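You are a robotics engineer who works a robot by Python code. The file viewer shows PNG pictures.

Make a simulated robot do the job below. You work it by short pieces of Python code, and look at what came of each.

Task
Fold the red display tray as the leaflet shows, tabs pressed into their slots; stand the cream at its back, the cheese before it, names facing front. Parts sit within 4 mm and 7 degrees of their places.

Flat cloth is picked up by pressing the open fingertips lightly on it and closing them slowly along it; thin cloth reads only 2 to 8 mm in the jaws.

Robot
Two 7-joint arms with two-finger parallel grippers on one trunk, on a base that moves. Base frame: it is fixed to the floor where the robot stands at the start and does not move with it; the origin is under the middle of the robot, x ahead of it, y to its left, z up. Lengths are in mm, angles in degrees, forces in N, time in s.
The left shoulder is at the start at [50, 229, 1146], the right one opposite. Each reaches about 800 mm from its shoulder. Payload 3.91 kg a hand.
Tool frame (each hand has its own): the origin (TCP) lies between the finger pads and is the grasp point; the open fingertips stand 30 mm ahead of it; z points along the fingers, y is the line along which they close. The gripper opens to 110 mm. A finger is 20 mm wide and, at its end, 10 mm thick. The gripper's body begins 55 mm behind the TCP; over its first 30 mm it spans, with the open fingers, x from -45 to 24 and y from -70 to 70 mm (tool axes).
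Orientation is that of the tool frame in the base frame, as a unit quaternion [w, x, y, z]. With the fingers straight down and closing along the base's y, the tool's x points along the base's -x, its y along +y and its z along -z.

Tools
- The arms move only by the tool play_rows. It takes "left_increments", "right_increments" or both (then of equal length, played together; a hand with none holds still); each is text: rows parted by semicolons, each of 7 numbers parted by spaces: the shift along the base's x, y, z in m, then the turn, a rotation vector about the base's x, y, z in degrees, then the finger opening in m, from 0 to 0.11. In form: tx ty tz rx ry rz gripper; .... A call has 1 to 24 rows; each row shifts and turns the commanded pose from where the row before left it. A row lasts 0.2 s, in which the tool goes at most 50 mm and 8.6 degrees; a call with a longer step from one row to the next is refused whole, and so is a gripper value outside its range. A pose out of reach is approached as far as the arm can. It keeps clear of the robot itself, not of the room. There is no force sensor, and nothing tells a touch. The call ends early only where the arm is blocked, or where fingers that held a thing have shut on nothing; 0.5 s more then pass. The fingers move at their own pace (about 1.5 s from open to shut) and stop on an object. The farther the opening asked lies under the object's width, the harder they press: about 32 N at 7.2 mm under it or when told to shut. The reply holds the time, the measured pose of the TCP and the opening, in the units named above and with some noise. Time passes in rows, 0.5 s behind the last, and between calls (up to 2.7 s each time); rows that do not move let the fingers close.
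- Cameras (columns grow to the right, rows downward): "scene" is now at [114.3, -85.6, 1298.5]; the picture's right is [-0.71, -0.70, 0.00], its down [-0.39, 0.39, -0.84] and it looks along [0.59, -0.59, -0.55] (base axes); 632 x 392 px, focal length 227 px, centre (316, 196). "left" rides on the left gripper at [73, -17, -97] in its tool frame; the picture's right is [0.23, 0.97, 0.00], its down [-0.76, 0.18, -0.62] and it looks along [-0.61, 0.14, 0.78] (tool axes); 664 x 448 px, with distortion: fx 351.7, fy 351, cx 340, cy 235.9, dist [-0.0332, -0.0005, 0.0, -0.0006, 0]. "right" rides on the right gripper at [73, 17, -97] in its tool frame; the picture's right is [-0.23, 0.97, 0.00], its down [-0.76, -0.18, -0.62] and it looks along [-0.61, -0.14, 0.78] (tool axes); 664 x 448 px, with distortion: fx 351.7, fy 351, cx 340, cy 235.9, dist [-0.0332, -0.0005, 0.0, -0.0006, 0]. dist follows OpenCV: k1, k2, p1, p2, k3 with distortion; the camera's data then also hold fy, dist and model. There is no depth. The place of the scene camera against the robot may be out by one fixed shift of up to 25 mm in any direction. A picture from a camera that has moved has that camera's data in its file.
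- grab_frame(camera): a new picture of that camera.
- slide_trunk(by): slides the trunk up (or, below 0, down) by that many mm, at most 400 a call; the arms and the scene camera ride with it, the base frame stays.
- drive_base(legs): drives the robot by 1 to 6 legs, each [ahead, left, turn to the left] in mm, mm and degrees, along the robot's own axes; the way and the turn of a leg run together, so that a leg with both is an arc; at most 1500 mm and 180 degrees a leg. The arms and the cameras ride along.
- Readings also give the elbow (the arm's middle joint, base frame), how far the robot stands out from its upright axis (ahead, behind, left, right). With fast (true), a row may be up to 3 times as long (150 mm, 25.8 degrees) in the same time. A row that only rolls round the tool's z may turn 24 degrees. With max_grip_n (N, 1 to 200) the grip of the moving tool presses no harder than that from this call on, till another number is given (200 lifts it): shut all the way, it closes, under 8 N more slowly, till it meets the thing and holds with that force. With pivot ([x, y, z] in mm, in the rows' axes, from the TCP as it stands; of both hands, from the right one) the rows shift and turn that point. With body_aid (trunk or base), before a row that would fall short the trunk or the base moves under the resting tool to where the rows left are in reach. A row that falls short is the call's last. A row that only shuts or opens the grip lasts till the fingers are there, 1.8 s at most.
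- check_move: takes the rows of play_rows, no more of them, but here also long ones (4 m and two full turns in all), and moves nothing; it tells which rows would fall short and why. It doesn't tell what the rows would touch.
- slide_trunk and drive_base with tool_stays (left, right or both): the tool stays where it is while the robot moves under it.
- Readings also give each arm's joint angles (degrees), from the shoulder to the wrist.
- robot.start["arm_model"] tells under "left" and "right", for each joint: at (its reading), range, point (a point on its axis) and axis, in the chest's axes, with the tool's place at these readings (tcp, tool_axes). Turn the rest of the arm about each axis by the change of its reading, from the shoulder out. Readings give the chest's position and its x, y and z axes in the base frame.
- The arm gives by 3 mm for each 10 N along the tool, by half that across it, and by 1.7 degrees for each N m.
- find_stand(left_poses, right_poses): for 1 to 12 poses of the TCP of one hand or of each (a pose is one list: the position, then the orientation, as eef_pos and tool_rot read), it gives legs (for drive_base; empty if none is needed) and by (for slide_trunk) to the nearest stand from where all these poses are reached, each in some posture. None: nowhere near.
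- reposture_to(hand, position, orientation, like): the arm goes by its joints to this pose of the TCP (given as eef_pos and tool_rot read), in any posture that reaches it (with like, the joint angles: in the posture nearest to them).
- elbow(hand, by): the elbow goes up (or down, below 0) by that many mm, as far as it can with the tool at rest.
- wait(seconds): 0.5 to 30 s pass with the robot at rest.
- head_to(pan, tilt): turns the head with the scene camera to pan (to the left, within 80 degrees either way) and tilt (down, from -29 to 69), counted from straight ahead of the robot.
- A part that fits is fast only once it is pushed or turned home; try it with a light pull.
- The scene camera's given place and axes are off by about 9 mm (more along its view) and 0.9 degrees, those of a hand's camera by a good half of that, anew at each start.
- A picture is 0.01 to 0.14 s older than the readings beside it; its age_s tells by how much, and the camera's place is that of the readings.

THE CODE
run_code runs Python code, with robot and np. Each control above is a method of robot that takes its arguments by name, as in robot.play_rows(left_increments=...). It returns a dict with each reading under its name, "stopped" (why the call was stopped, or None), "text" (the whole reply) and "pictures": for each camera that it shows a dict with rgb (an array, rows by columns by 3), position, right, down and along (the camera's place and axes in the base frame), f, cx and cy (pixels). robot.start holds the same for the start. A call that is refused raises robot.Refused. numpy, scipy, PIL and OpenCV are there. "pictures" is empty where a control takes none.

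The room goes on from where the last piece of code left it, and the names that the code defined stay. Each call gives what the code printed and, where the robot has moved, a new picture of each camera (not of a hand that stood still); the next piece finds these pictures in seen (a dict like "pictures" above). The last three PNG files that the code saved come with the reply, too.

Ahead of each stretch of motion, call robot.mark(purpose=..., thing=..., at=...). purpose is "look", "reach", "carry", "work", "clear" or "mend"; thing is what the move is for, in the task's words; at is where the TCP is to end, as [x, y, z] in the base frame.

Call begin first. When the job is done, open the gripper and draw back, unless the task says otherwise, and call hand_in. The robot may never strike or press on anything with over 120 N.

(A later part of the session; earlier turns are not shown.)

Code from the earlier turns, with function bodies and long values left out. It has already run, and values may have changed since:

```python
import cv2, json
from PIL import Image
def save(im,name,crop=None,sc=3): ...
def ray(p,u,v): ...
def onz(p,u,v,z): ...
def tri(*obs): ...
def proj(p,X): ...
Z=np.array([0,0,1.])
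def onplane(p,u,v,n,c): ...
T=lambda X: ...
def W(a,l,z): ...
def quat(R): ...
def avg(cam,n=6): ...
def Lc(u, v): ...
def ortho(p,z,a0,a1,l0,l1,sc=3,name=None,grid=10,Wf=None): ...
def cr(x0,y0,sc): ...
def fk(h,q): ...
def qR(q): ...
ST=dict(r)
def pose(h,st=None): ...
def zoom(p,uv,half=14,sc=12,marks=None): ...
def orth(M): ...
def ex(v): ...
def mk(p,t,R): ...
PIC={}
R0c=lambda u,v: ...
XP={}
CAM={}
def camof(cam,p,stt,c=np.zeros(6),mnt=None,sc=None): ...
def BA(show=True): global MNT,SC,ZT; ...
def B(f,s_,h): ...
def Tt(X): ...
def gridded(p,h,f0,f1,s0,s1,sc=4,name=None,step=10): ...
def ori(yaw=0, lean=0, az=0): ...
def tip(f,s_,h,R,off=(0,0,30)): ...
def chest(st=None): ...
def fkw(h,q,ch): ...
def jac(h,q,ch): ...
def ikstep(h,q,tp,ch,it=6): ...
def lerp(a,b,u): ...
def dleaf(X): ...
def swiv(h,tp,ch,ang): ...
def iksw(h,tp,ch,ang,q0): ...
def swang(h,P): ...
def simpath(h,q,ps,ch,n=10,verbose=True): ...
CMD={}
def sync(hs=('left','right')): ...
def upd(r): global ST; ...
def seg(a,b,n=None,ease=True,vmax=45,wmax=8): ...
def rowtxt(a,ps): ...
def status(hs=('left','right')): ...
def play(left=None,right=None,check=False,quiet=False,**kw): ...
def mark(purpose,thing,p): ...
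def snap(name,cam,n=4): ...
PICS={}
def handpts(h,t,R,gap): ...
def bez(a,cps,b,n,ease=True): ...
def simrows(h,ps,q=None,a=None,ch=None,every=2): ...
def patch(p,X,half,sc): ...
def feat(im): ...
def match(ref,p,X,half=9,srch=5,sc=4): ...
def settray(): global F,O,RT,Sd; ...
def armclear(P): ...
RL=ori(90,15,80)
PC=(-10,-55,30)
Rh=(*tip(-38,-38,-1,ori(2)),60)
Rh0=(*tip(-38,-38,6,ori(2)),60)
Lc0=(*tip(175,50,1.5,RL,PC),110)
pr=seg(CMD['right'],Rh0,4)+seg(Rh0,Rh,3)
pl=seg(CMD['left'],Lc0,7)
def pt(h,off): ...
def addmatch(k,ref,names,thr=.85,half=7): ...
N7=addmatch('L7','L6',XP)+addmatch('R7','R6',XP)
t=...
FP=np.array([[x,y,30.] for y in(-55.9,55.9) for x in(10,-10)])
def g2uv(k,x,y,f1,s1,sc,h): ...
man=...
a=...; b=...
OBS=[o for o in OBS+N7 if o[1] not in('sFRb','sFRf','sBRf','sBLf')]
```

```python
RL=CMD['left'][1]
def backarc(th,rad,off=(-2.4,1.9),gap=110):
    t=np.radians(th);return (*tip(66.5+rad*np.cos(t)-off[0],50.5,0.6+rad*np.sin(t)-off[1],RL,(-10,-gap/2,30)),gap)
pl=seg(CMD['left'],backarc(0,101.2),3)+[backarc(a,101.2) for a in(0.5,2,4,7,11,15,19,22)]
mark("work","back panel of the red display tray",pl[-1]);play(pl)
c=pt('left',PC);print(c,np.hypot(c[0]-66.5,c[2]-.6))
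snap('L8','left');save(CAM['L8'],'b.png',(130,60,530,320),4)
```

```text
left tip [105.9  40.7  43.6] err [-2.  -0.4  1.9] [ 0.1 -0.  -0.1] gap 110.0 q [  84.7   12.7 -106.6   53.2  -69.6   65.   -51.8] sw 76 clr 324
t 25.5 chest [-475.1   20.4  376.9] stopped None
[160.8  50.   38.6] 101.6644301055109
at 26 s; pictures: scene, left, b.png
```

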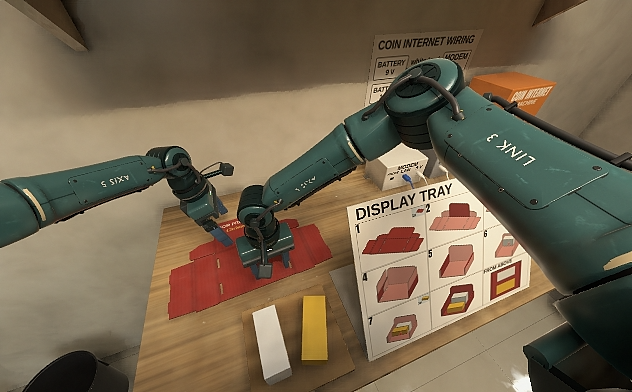

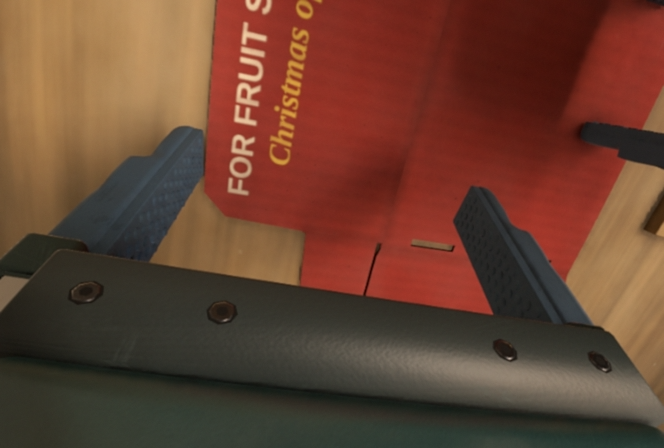

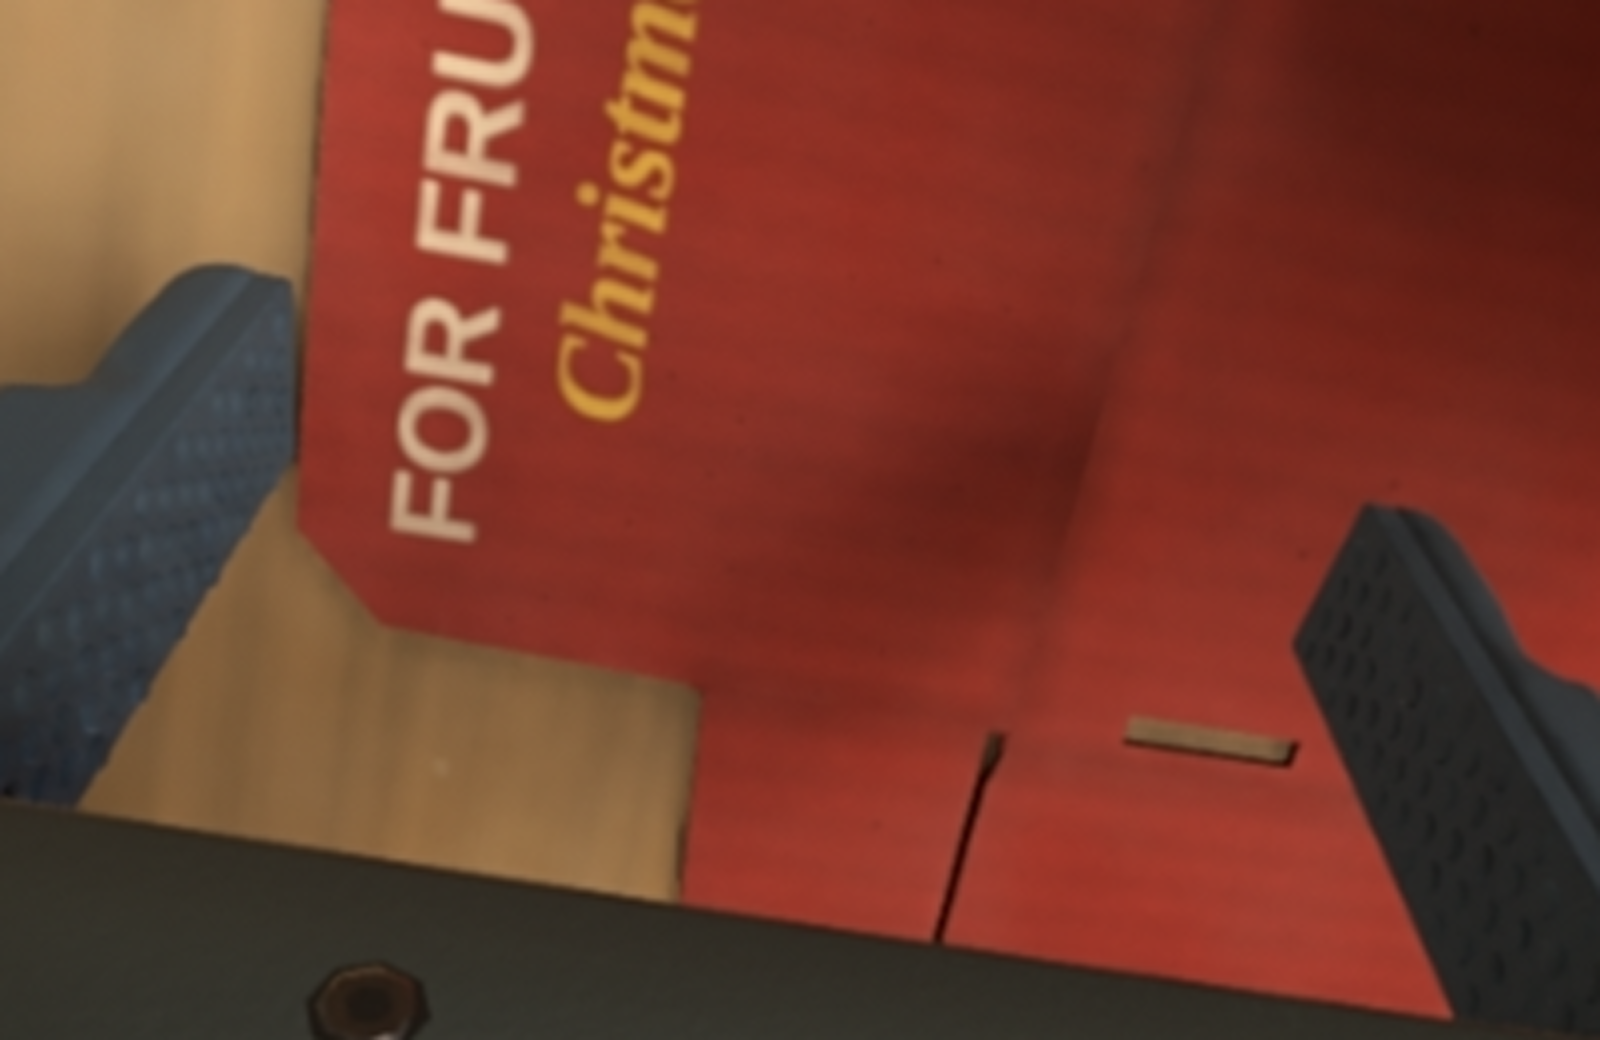

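```python
addmatch('L8','L6',XP)
a=gridded(CAM['L8'],3.5,10,190,-60,130,5);b=gridded(CAM['L6'],3.5,10,190,-60,130,5);Image.fromarray(np.hstack([a,b])).save('a.png')
snap('R8','right');print(np.abs(CAM['R8']['rgb'].astype(int)-CAM['R7']['rgb']).mean())
save(np.clip(128+3*(CAM['R8']['rgb'].astype(int)-CAM['R7']['rgb']),0,255).astype(np.uint8),'b.png',None,1.5);status()
```

```text
L8 HL [-0.8 -0.3] 0.88
L8 HL2 [-0.5 -0.8] 0.99
L8 eLn [-1.  -0.9] 0.97
L8 tC [-0.4 -0.7] 0.99
L8 tF [-0.4 -0.7] 1.0
L8 tR [-0.5 -0.7] 1.0
L8 tU [-0.5 -0.6] 0.99
1.246583431942054
left tip [105.9  40.7  43.6] err [-2.  -0.4  1.9] [ 0.1 -0.  -0.1] gap 110.0 q [  84.7   12.7 -106.6   53.2  -69.6   65.   -51.8] sw 76 clr 324
right tip [-36.9 -38.    3.4] err [ 0.4 -0.3  7. ] [ 0.  -0.1  0.3] gap 59.4 q [  96.6    9.1 -128.4   89.2  -81.3   53.  -110.2] sw 57 clr 34
t 25.5 chest [-475.1   20.4  376.9] stopped None
at 26 s; pictures: a.png, b.png
```

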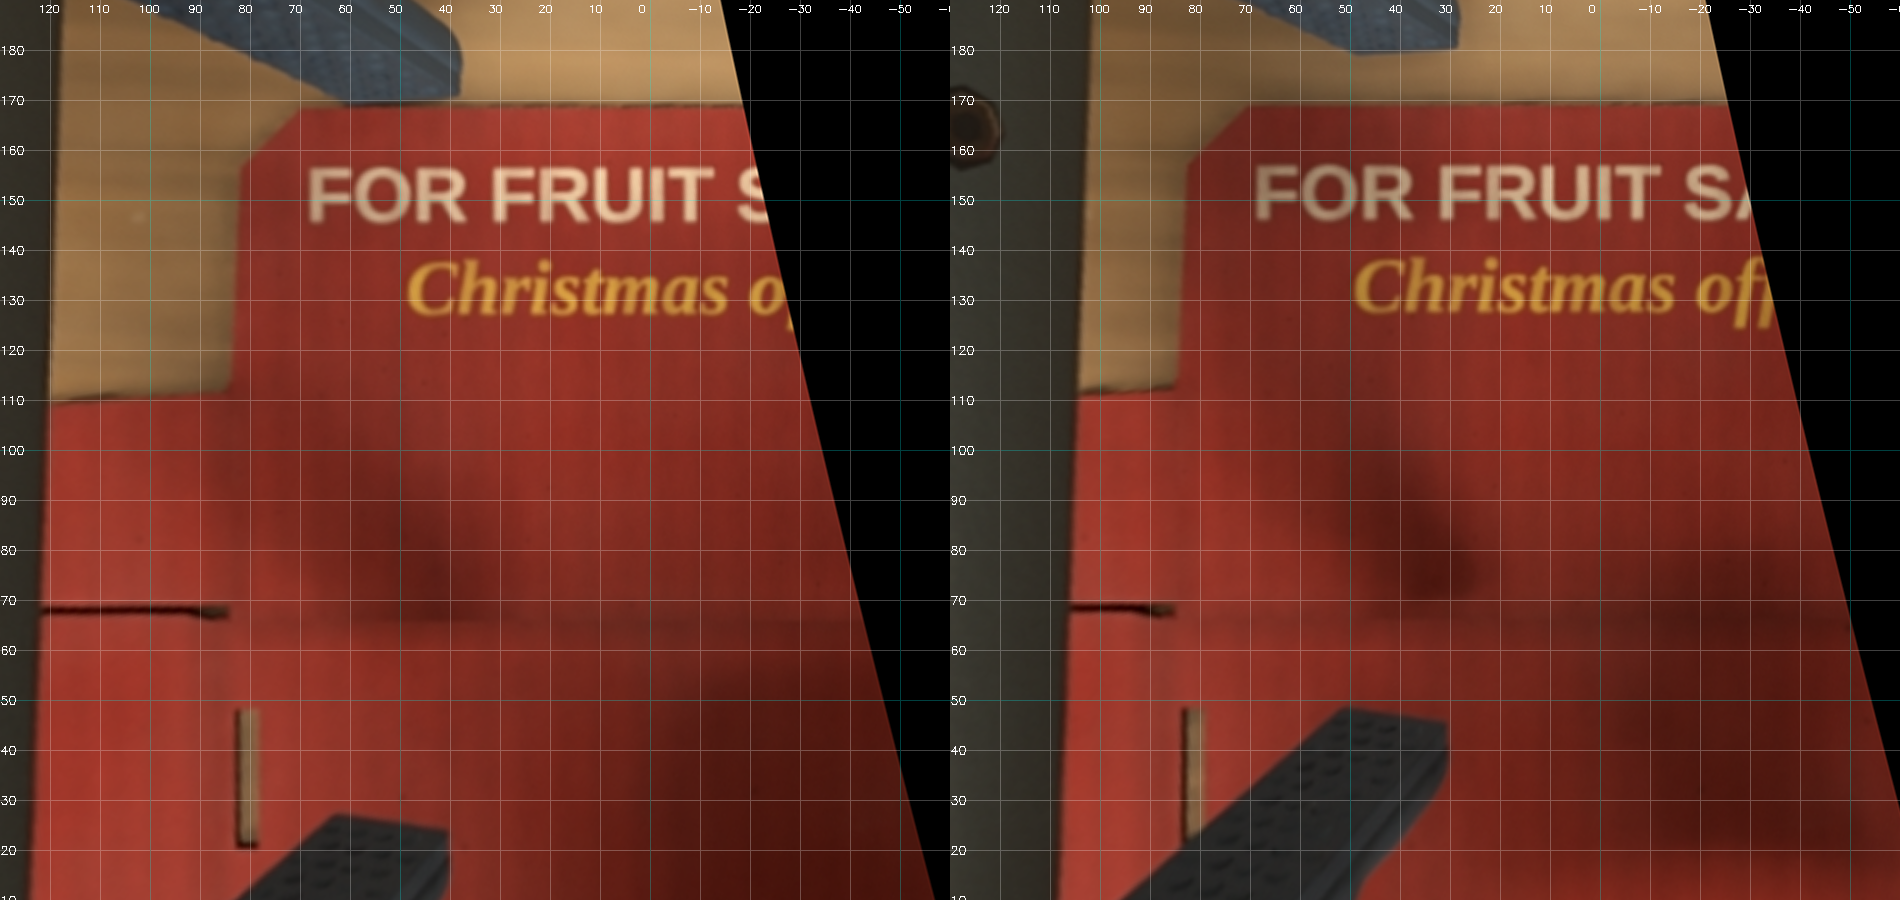

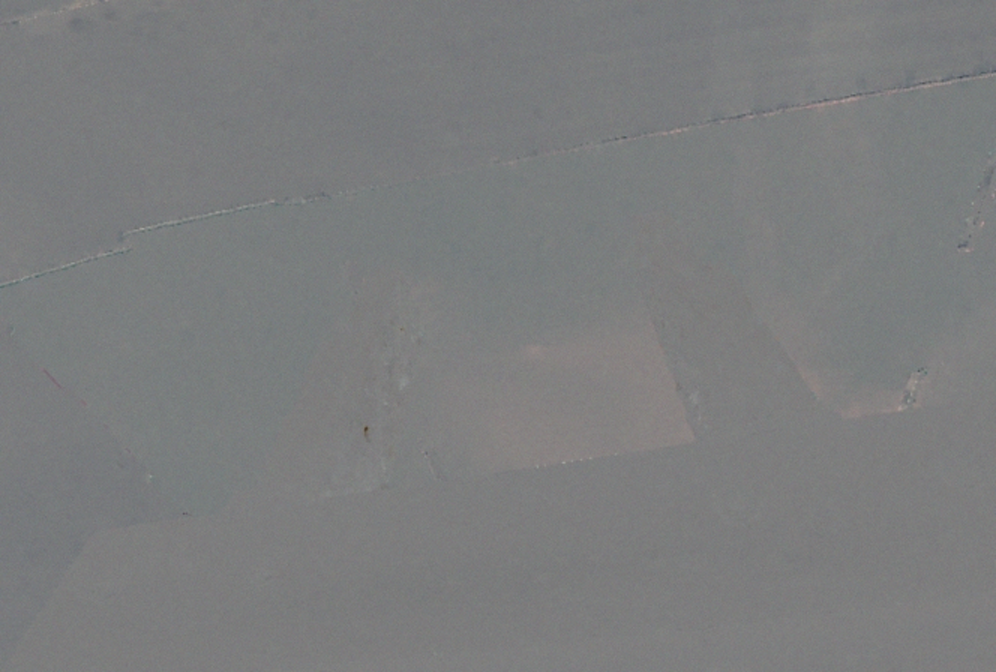

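```python
pl=[backarc(a,r_) for a,r_ in((20,103),(15,105),(9,106.5),(4,107),(1,107),(-0.6,106.5),(-0.6,104),(-0.5,101.5),(-0.3,99.7))]
mark("mend","back panel of the red display tray",pl[-1]);play(pl)
def rep(n):
    c=pt('left',PC);print(c,np.hypot(c[0]-66.5,c[2]-.6));snap(n,'left');return cv2.resize(CAM[n]['rgb'][110:260,150:330],None,fx=5,fy=5,interpolation=cv2.INTER_CUBIC)
i1=rep('L9')
pl=[backarc(a,99.7) for a in(0.7,2,3.5,5)]
mark("work","back panel of the red display tray",pl[-1]);play(pl)
i2=rep('L10');Image.fromarray(np.hstack([i1,i2])).save('a.png');status()
```

```text
left tip [113.4  42.5   5.5] err [-0.3  1.5  2.3] [ 0.2 -0.5  0.1] gap 110.0 q [  79.9    9.4 -106.5   45.3  -70.1   63.2  -56.4] sw 77 clr 326
t 27.7 chest [-475.    20.4  376.9] stopped None
[168.3  52.    0.9] 101.78928890892864
left tip [112.5  43.   11.6] err [-0.8  1.9 -0.8] [ 0.2 -0.4  0. ] gap 110.0 q [  80.8   10.  -106.4   46.8  -70.1   63.6  -55.5] sw 77 clr 325
t 28.8 chest [-474.8   20.5  376.9] stopped None
[167.4  52.5   7.1] 101.13834849840238
left tip [112.5  43.   11.6] err [-0.8  1.9 -0.8] [ 0.2 -0.4  0. ] gap 110.0 q [  80.8   10.  -106.4   46.8  -70.1   63.6  -55.5] sw 77 clr 325
right tip [-37.1 -38.    3.4] err [ 0.3 -0.3  7. ] [0.  0.  0.4] gap 59.4 q [  96.7    9.1 -128.4   89.3  -81.3   53.1 -110.3] sw 57 clr 34
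t 28.8 chest [-474.8   20.5  376.9] stopped None
at 29 s; pictures: scene, left, a.png
```

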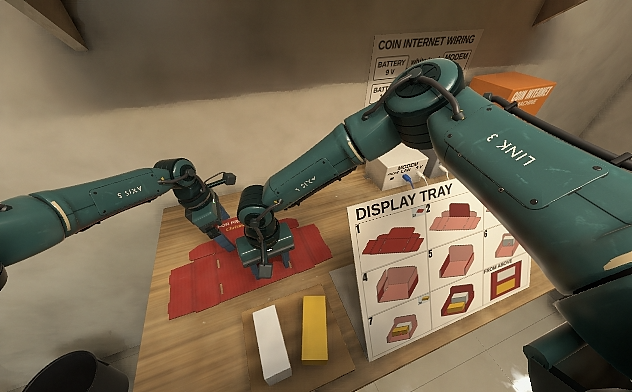

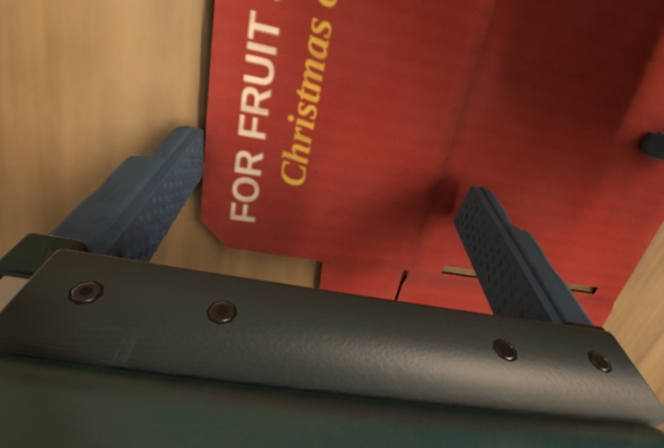

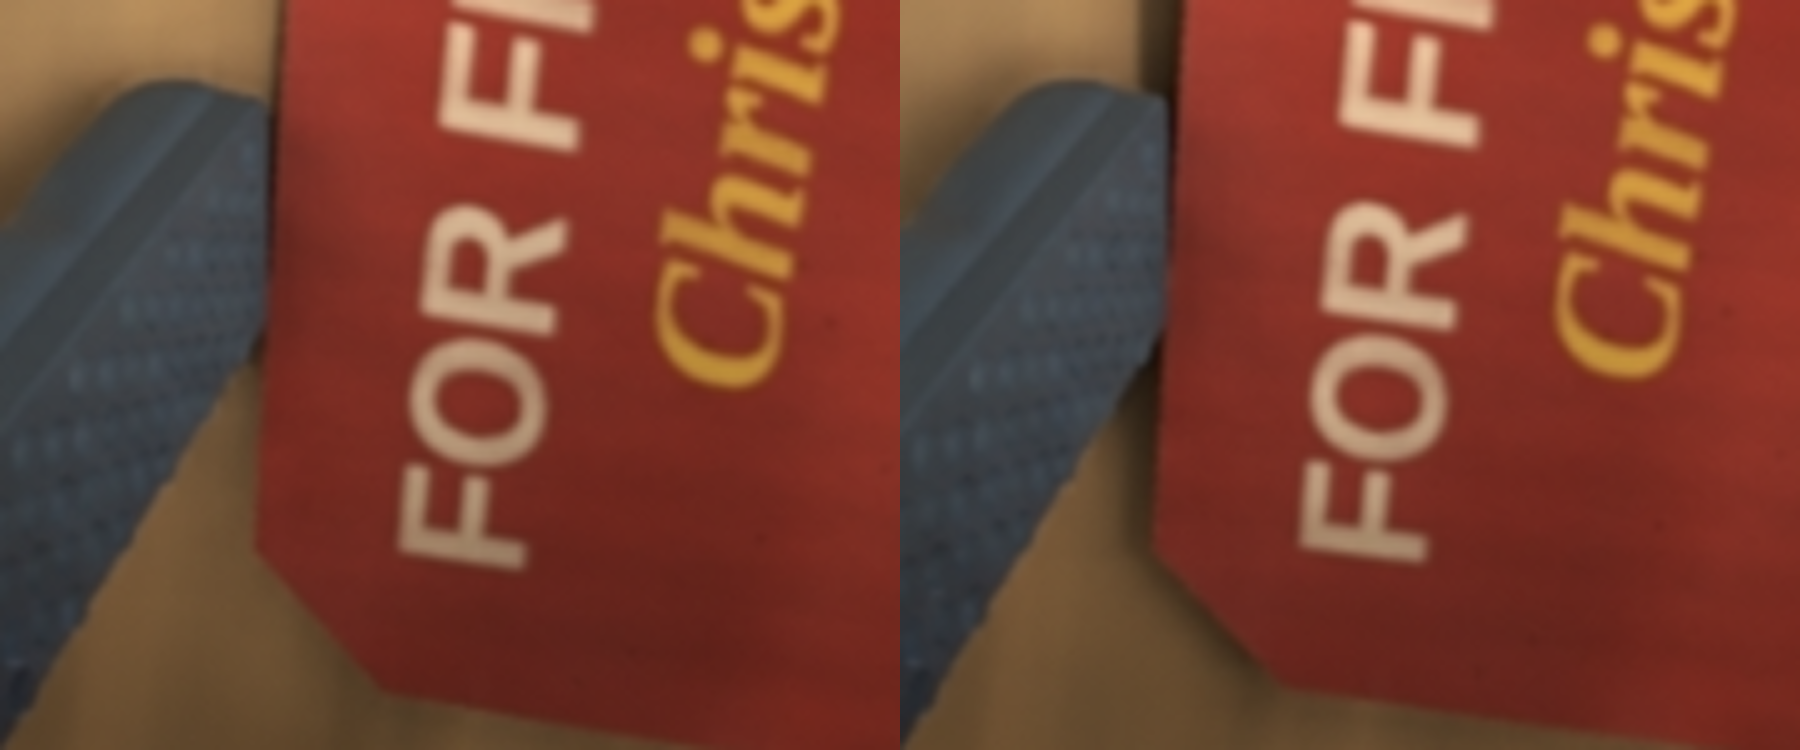

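```python
pl=[backarc(a,99.7) for a in(7,10,13,16,19,22,25)]
mark("work","back panel of the red display tray",pl[-1]);play(pl)
i3=rep('L11');Image.fromarray(np.hstack([i2,i3])).save('a.png')
```

```text
left tip [102.   42.8  48.5] err [-2.4  1.7  2.6] [ 0.  -0.1 -0.1] gap 110.0 q [  85.2   13.7 -106.2   55.3  -70.3   65.2  -50.6] sw 77 clr 323
t 30.6 chest [-475.2   20.4  376.9] stopped None
[156.9  52.1  43.6] 100.1256354008465
at 31 s; pictures: scene, left, a.png
```

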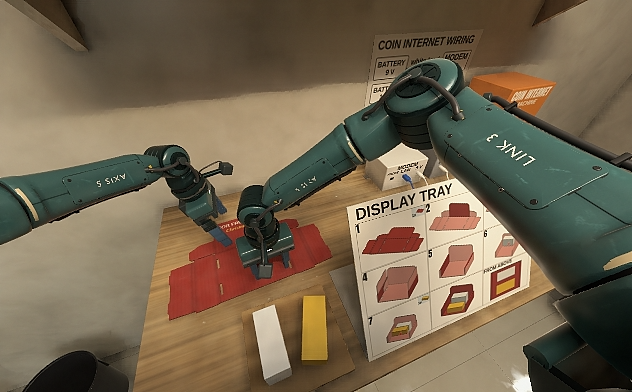

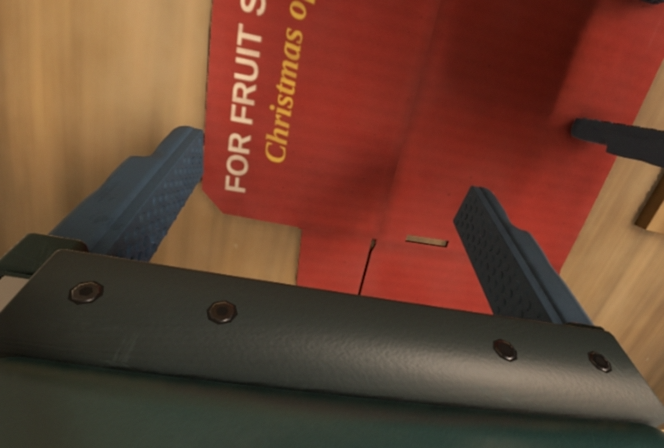

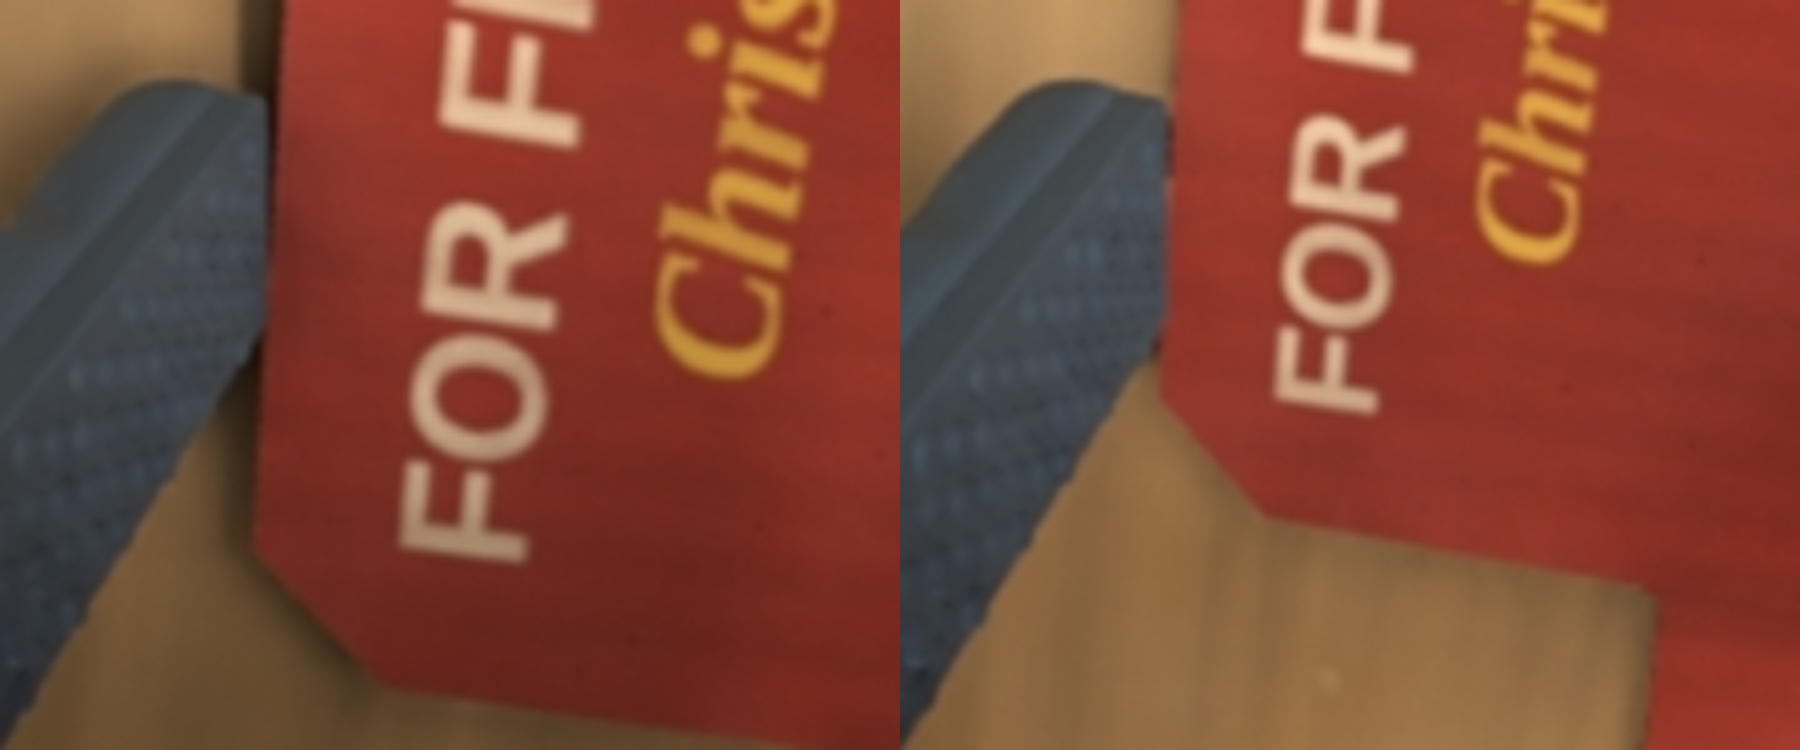

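```python
ims=[gridded(CAM[k],2.5,10,190,0,130,4.5) for k in('L9','L10','L11')];Image.fromarray(np.hstack(ims)).save('a.png')
for k in('L7','L8','L9','L10','L11'):
    print(k,[(n,match(CAM['L8'],CAM[k],X,half=8,srch=7)[0]) for n,X in(('slot',B(48,82,2.5)),('notch',B(68,86,2.5)),('tR',XP['tR']),('tU',XP['tU']),('table',B(184,10,0)))])
    t,R=pose('left',PICS[k][2]);print('   cam in tool',R.T@(PICS[k][1]['position']-t),'fk-read',(fkw('left',PICS[k][2]['left_joint angles'],chest(PICS[k][2]))[0]-t)@RT)
snap('R11','right');save(np.clip(128+3*(CAM['R11']['rgb'].astype(int)-CAM['R7']['rgb']),0,255).astype(np.uint8),'b.png',None,1.5);status()
```

```text
L7 [('slot', array([0.2, 0.6, 0. ])), ('notch', array([0.5, 0.6, 0. ])), ('tR', array([0.5, 0.7, 0. ])), ('tU', array([0.5, 0.7, 0. ])), ('table', array([-0.2,  0.5,  0. ]))]
   cam in tool [ 73.8 -16.8 -98.4] fk-read [ 0.5 -0.  -0.2]
L8 [('slot', array([-0., -0.,  0.])), ('notch', array([-0.,  0.,  0.])), ('tR', array([-0., -0.,  0.])), ('tU', array([-0.,  0.,  0.])), ('table', array([-0.,  0.,  0.]))]
   cam in tool [ 72.  -16.5 -97.9] fk-read [1.  1.2 0.3]
L9 [('slot', array([-0.9,  1.2,  0. ])), ('notch', array([-0.5,  1.6,  0. ])), ('tR', array([-0. ,  1.5,  0. ])), ('tU', array([0. , 1.3, 0. ])), ('table', array([0.2, 1.1, 0. ]))]
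   cam in tool [ 73.1 -17.5 -96.8] fk-read [ 1.1  0.6 -0.7]
L10 [('slot', array([-0.8,  1.2,  0. ])), ('notch', array([-0.7,  0.7,  0. ])), ('tR', array([-0.2,  3.2,  0. ])), ('tU', array([-0.3,  1.8,  0. ])), ('table', array([-0.5,  0.5,  0. ]))]
   cam in tool [ 73.5 -18.2 -97.7] fk-read [ 1.  -0.6  0.8]
L11 [('slot', array([-1.7,  1.6,  0. ])), ('notch', array([-1.7,  1.9,  0. ])), ('tR', array([-1.3,  2.5,  0. ])), ('tU', array([-1.1,  2.5,  0. ])), ('table', array([-0. ,  1.2,  0. ]))]
   cam in tool [ 73.  -18.4 -97.8] fk-read [ 1.3 -0.   0.2]
left tip [102.   42.8  48.5] err [-2.4  1.7  2.6] [ 0.  -0.1 -0.1] gap 110.0 q [  85.2   13.7 -106.2   55.3  -70.3   65.2  -50.6] sw 77 clr 323
right tip [-37.3 -37.8   3.4] err [ 0.1 -0.1  7. ] [0.  0.  0.4] gap 59.4 q [  96.6    9.1 -128.4   89.2  -81.3   53.  -110.3] sw 57 clr 33
t 30.6 chest [-475.2   20.4  376.9] stopped None
at 31 s; pictures: a.png, b.png
```

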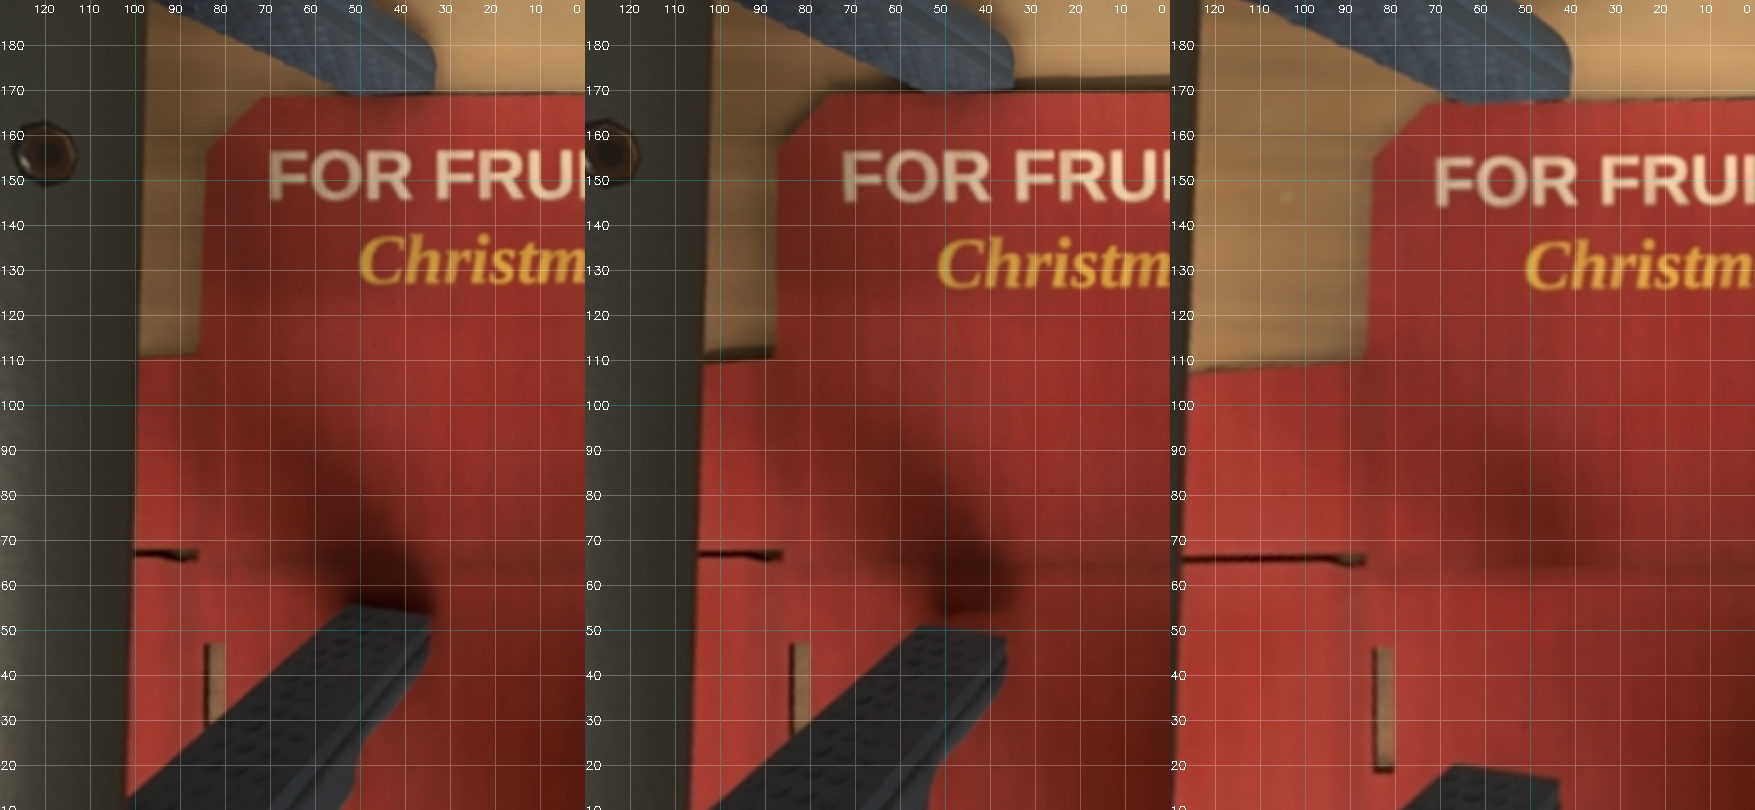

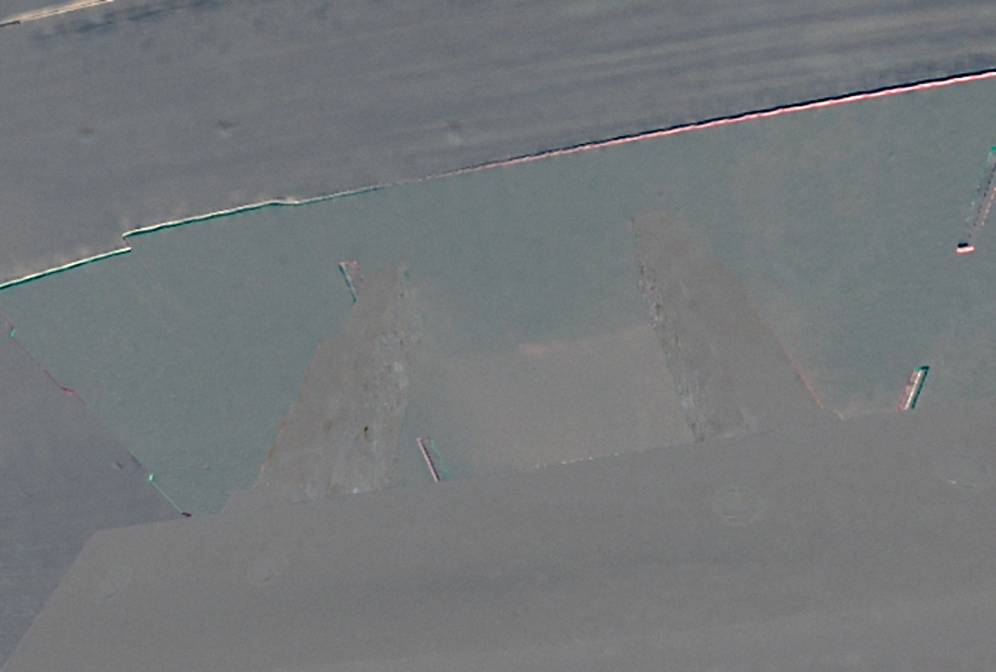

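```python
RL=ori(90,21,83)
def backarc(th,rad,s_=20,g=100,cmd=None,R=None,dh=0):
    t=np.radians(th);return (*tip(66+rad*np.cos(t),s_,0.6+dh+rad*np.sin(t),RL if R is None else R,(-10,-g/2,30)),g if cmd is None else cmd)
a=backarc(0,109,g=110,dh=-1.8)
pl=bez(CMD['left'],[a[0]+Z*22],a,8)
print(play(pl,check=True))
mark("mend","back panel of the red display tray",pl[-1]);play(pl);print(pt('left',PC))
play([(a[0],a[1],82)]*2,max_grip_n=4)
def rep(n):
    c=pt('left',(-10,-ST['left_finger_gap']/2,30));print(c,np.hypot(c[0]-66,c[2]-.6),np.degrees(np.arctan2(c[2]-.6,c[0]-66)));snap(n,'left');return cv2.resize(CAM[n]['rgb'][110:260,150:330],None,fx=5,fy=5,interpolation=cv2.INTER_CUBIC)
i1=rep('L12');Image.fromarray(i1).save('a.png')
```

```text
every row is in reach
left tip [117.9  14.    7.4] err [-2.3  2.9  2.7] [ 0.2 -0.1 -0.2] gap 110.0 q [  77.5    6.6 -102.2   39.9  -67.5   62.5  -60.9] sw 81 clr 320
t 33.1 chest [-475.1   20.5  376.9] stopped None
[172.8  22.7   1.6]
left tip [121.7  13.7   7.9] err [1.6 2.6 3.1] [ 0.3 -0.7  0.4] gap 91.1 q [  77.5    6.5 -102.2   39.5  -67.7   62.1  -60.8] sw 81 clr 320
t 38.5 chest [-474.8   20.5  376.9] stopped None
[167.1  23.    2.9] 101.17102601733718 1.3092213902884897
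at 39 s; pictures: scene, left, a.png
```

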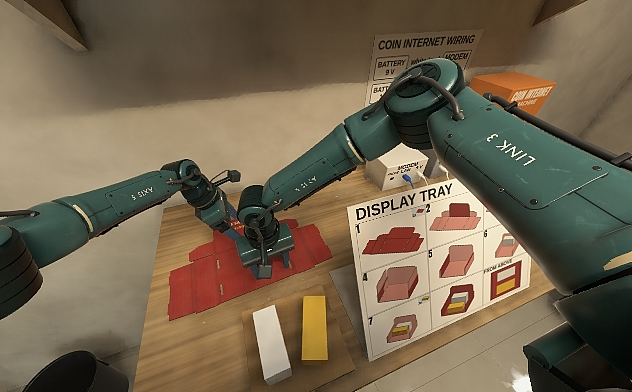

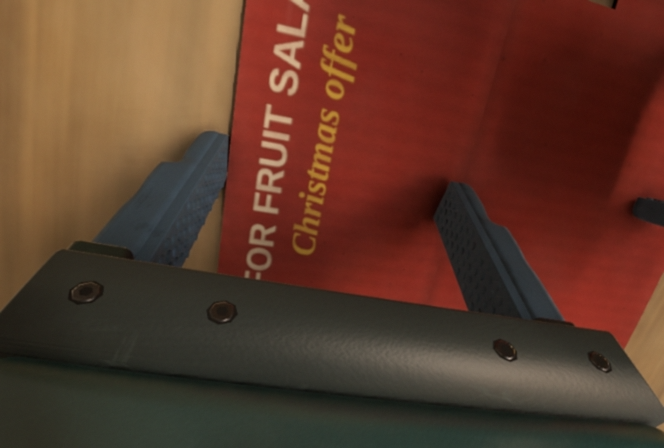

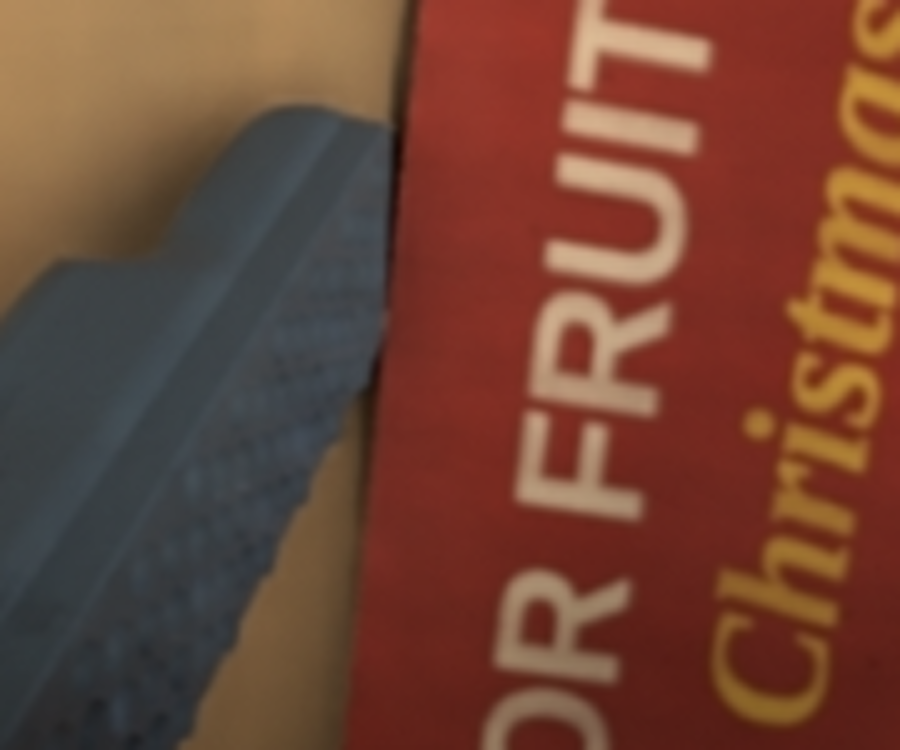

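```python
a0=CMD['left']
def arc2(th,g=82,th0=1.): 
    t,t0=np.radians([th,th0]);return (a0[0]+102*(F*(np.cos(t)-np.cos(t0))+Z*(np.sin(t)-np.sin(t0))),a0[1],g)
pl=[arc2(x) for x in(2.5,5,9,14,20,26,32,38,43,46)]
mark("work","back panel of the red display tray",pl[-1]);play(pl)
i2=rep('L13');Image.fromarray(np.hstack([i1,i2])).save('a.png')
```

```text
left tip [87.6 13.1 78.9] err [-1.4  2.   2.6] [ 0.  -0.3 -0. ] gap 83.2 q [  87.9   16.2 -105.3   63.   -67.    61.4  -47.4] sw 77 clr 307
t 41.2 chest [-475.8   20.6  374.4] stopped None
[129.1  22.1  73.8] 96.61604477241765 49.23591783555629
at 41 s; pictures: scene, left, a.png
```

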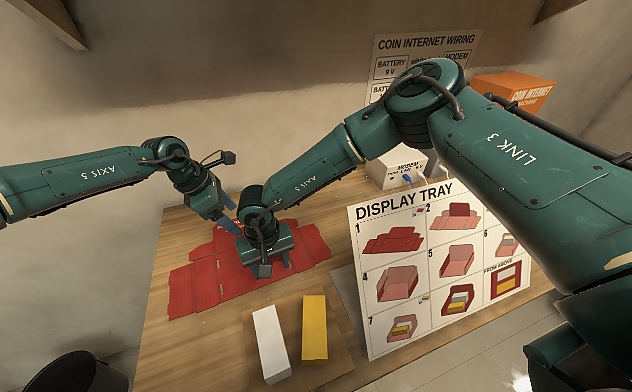

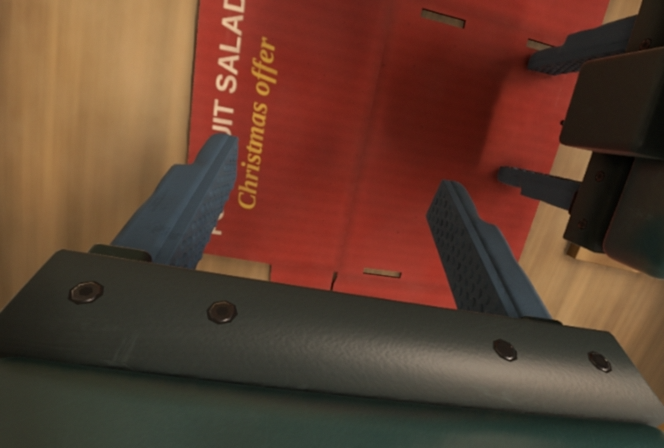

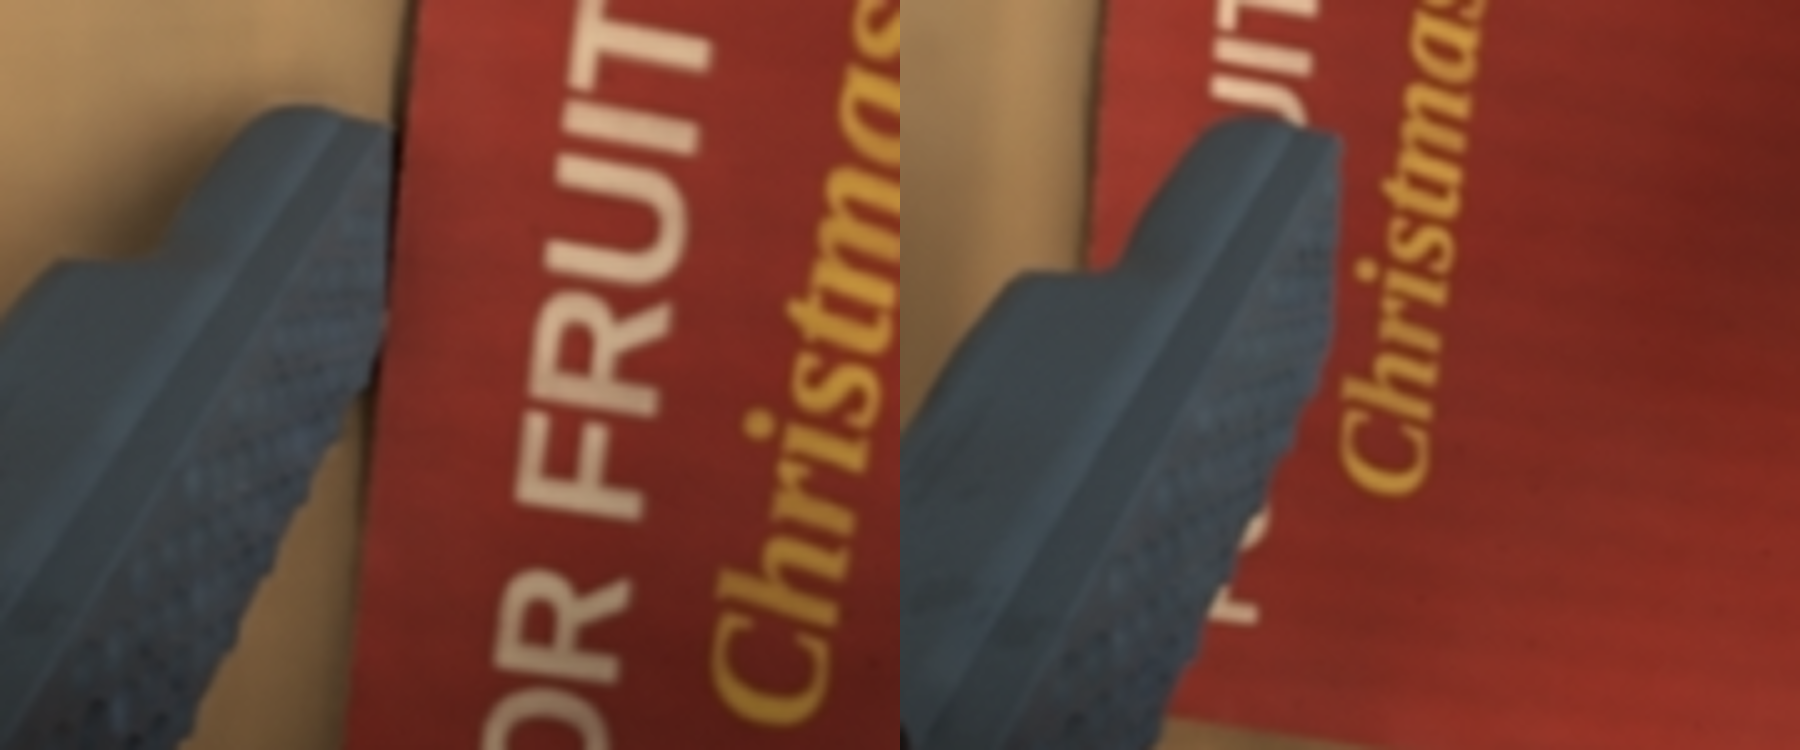

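```python
from scipy.optimize import minimize
from scipy.ndimage import map_coordinates
def chan(p,blur=.8):
    g=np.log(p['rgb'][...,1].astype(np.float32)+15);return cv2.GaussianBlur(g,(0,0),blur)-cv2.GaussianBlur(g,(0,0),12)
def samp(g,p,X):
    uv=proj(p,X);return map_coordinates(g,[uv[:,1],uv[:,0]],order=1,mode='nearest')
def fitplane(ref,k,fs,ss,h0,x0):
    ff,sq=np.meshgrid(np.arange(*fs,.5),np.arange(*ss,.5));ff=ff.ravel();sq=sq.ravel()
    def X(x):
        t=np.radians(x[2]);w=np.radians(x[3]);f=66.5+(ff-66.5)*np.cos(t)
        return O+np.stack([f+x[0]-w*sq,sq+x[1]+w*(f-150),h0+(ff-66.5)*np.sin(t)],1)@RT.T
    a=samp(chan(CAM[ref]),CAM[ref],X([0,0,0,0]));g=chan(CAM[k])
    best=min((minimize(lambda x:-np.corrcoef(a,samp(g,CAM[k],X(x)))[0,1],x,method='Nelder-Mead',options=dict(initial_simplex=np.vstack([x,x+np.eye(4)]))) for x in np.array(x0,float)),key=lambda o:o.fun)
    return best.x,best.fun
for k in('L9','L10','L11','L12','L13'):
    x,c=fitplane('L8',k,(122,160) if k!='L13' else (122,142),(-5,55),3.4,[[-1,2,0,.5],[-1,3,3,1],[-2,4,0,1.5]]);t,R=pose('left',PICS[k][2])
    print(k,x.round(2).tolist(),round(c,2),'edge top h',round(3.6+102*np.sin(np.radians(x[2])),1),'corner',Tt(t+R@[-10,-PICS[k][2]['left_finger_gap']/2-.9,30]))
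snap('R13','right');save(np.clip(128+3*(CAM['R13']['rgb'].astype(int)-CAM['R11']['rgb']),0,255).astype(np.uint8),'b.png',None,1.5);status()
Image.fromarray(np.hstack([zoom(CAM['L7'],(203,165),40,7),zoom(CAM['L9'],(203,165),40,7),zoom(CAM['L12'],(227,168),40,7)])).save('a.png')
gridded(CAM['L13'],2.5,-80,200,-120,130,4.5,'c.png');
```

```text
L9 [0.03, 1.34, 0.34, 0.13] -0.99 edge top h 4.2 corner [169.2  52.    0.9]
L10 [-0.54, 1.76, 3.65, 0.15] -0.99 edge top h 10.1 corner [168.3  52.5   7. ]
L11 [-1.04, 2.51, 0.04, 0.4] -1.0 edge top h 3.7 corner [157.8  52.1  43.6]
L12 [-0.95, 2.62, 1.05, 0.6] -1.0 edge top h 5.5 corner [168.   23.    2.9]
L13 [-1.23, 3.35, 1.87, 0.57] -0.97 edge top h 6.9 corner [130.   22.1  73.7]
left tip [87.6 13.1 78.9] err [-1.4  2.   2.6] [ 0.  -0.3 -0. ] gap 83.2 q [  87.9   16.2 -105.3   63.   -67.    61.4  -47.4] sw 77 clr 307
right tip [-37.5 -36.7   3.1] err [-0.2  1.   6.7] [ 0.  -0.1  0.1] gap 59.5 q [  96.8    9.1 -128.3   89.4  -81.2   53.1 -110.2] sw 57 clr 32
t 41.2 chest [-475.8   20.6  374.4] stopped None
at 41 s; pictures: b.png, a.png, c.png
```

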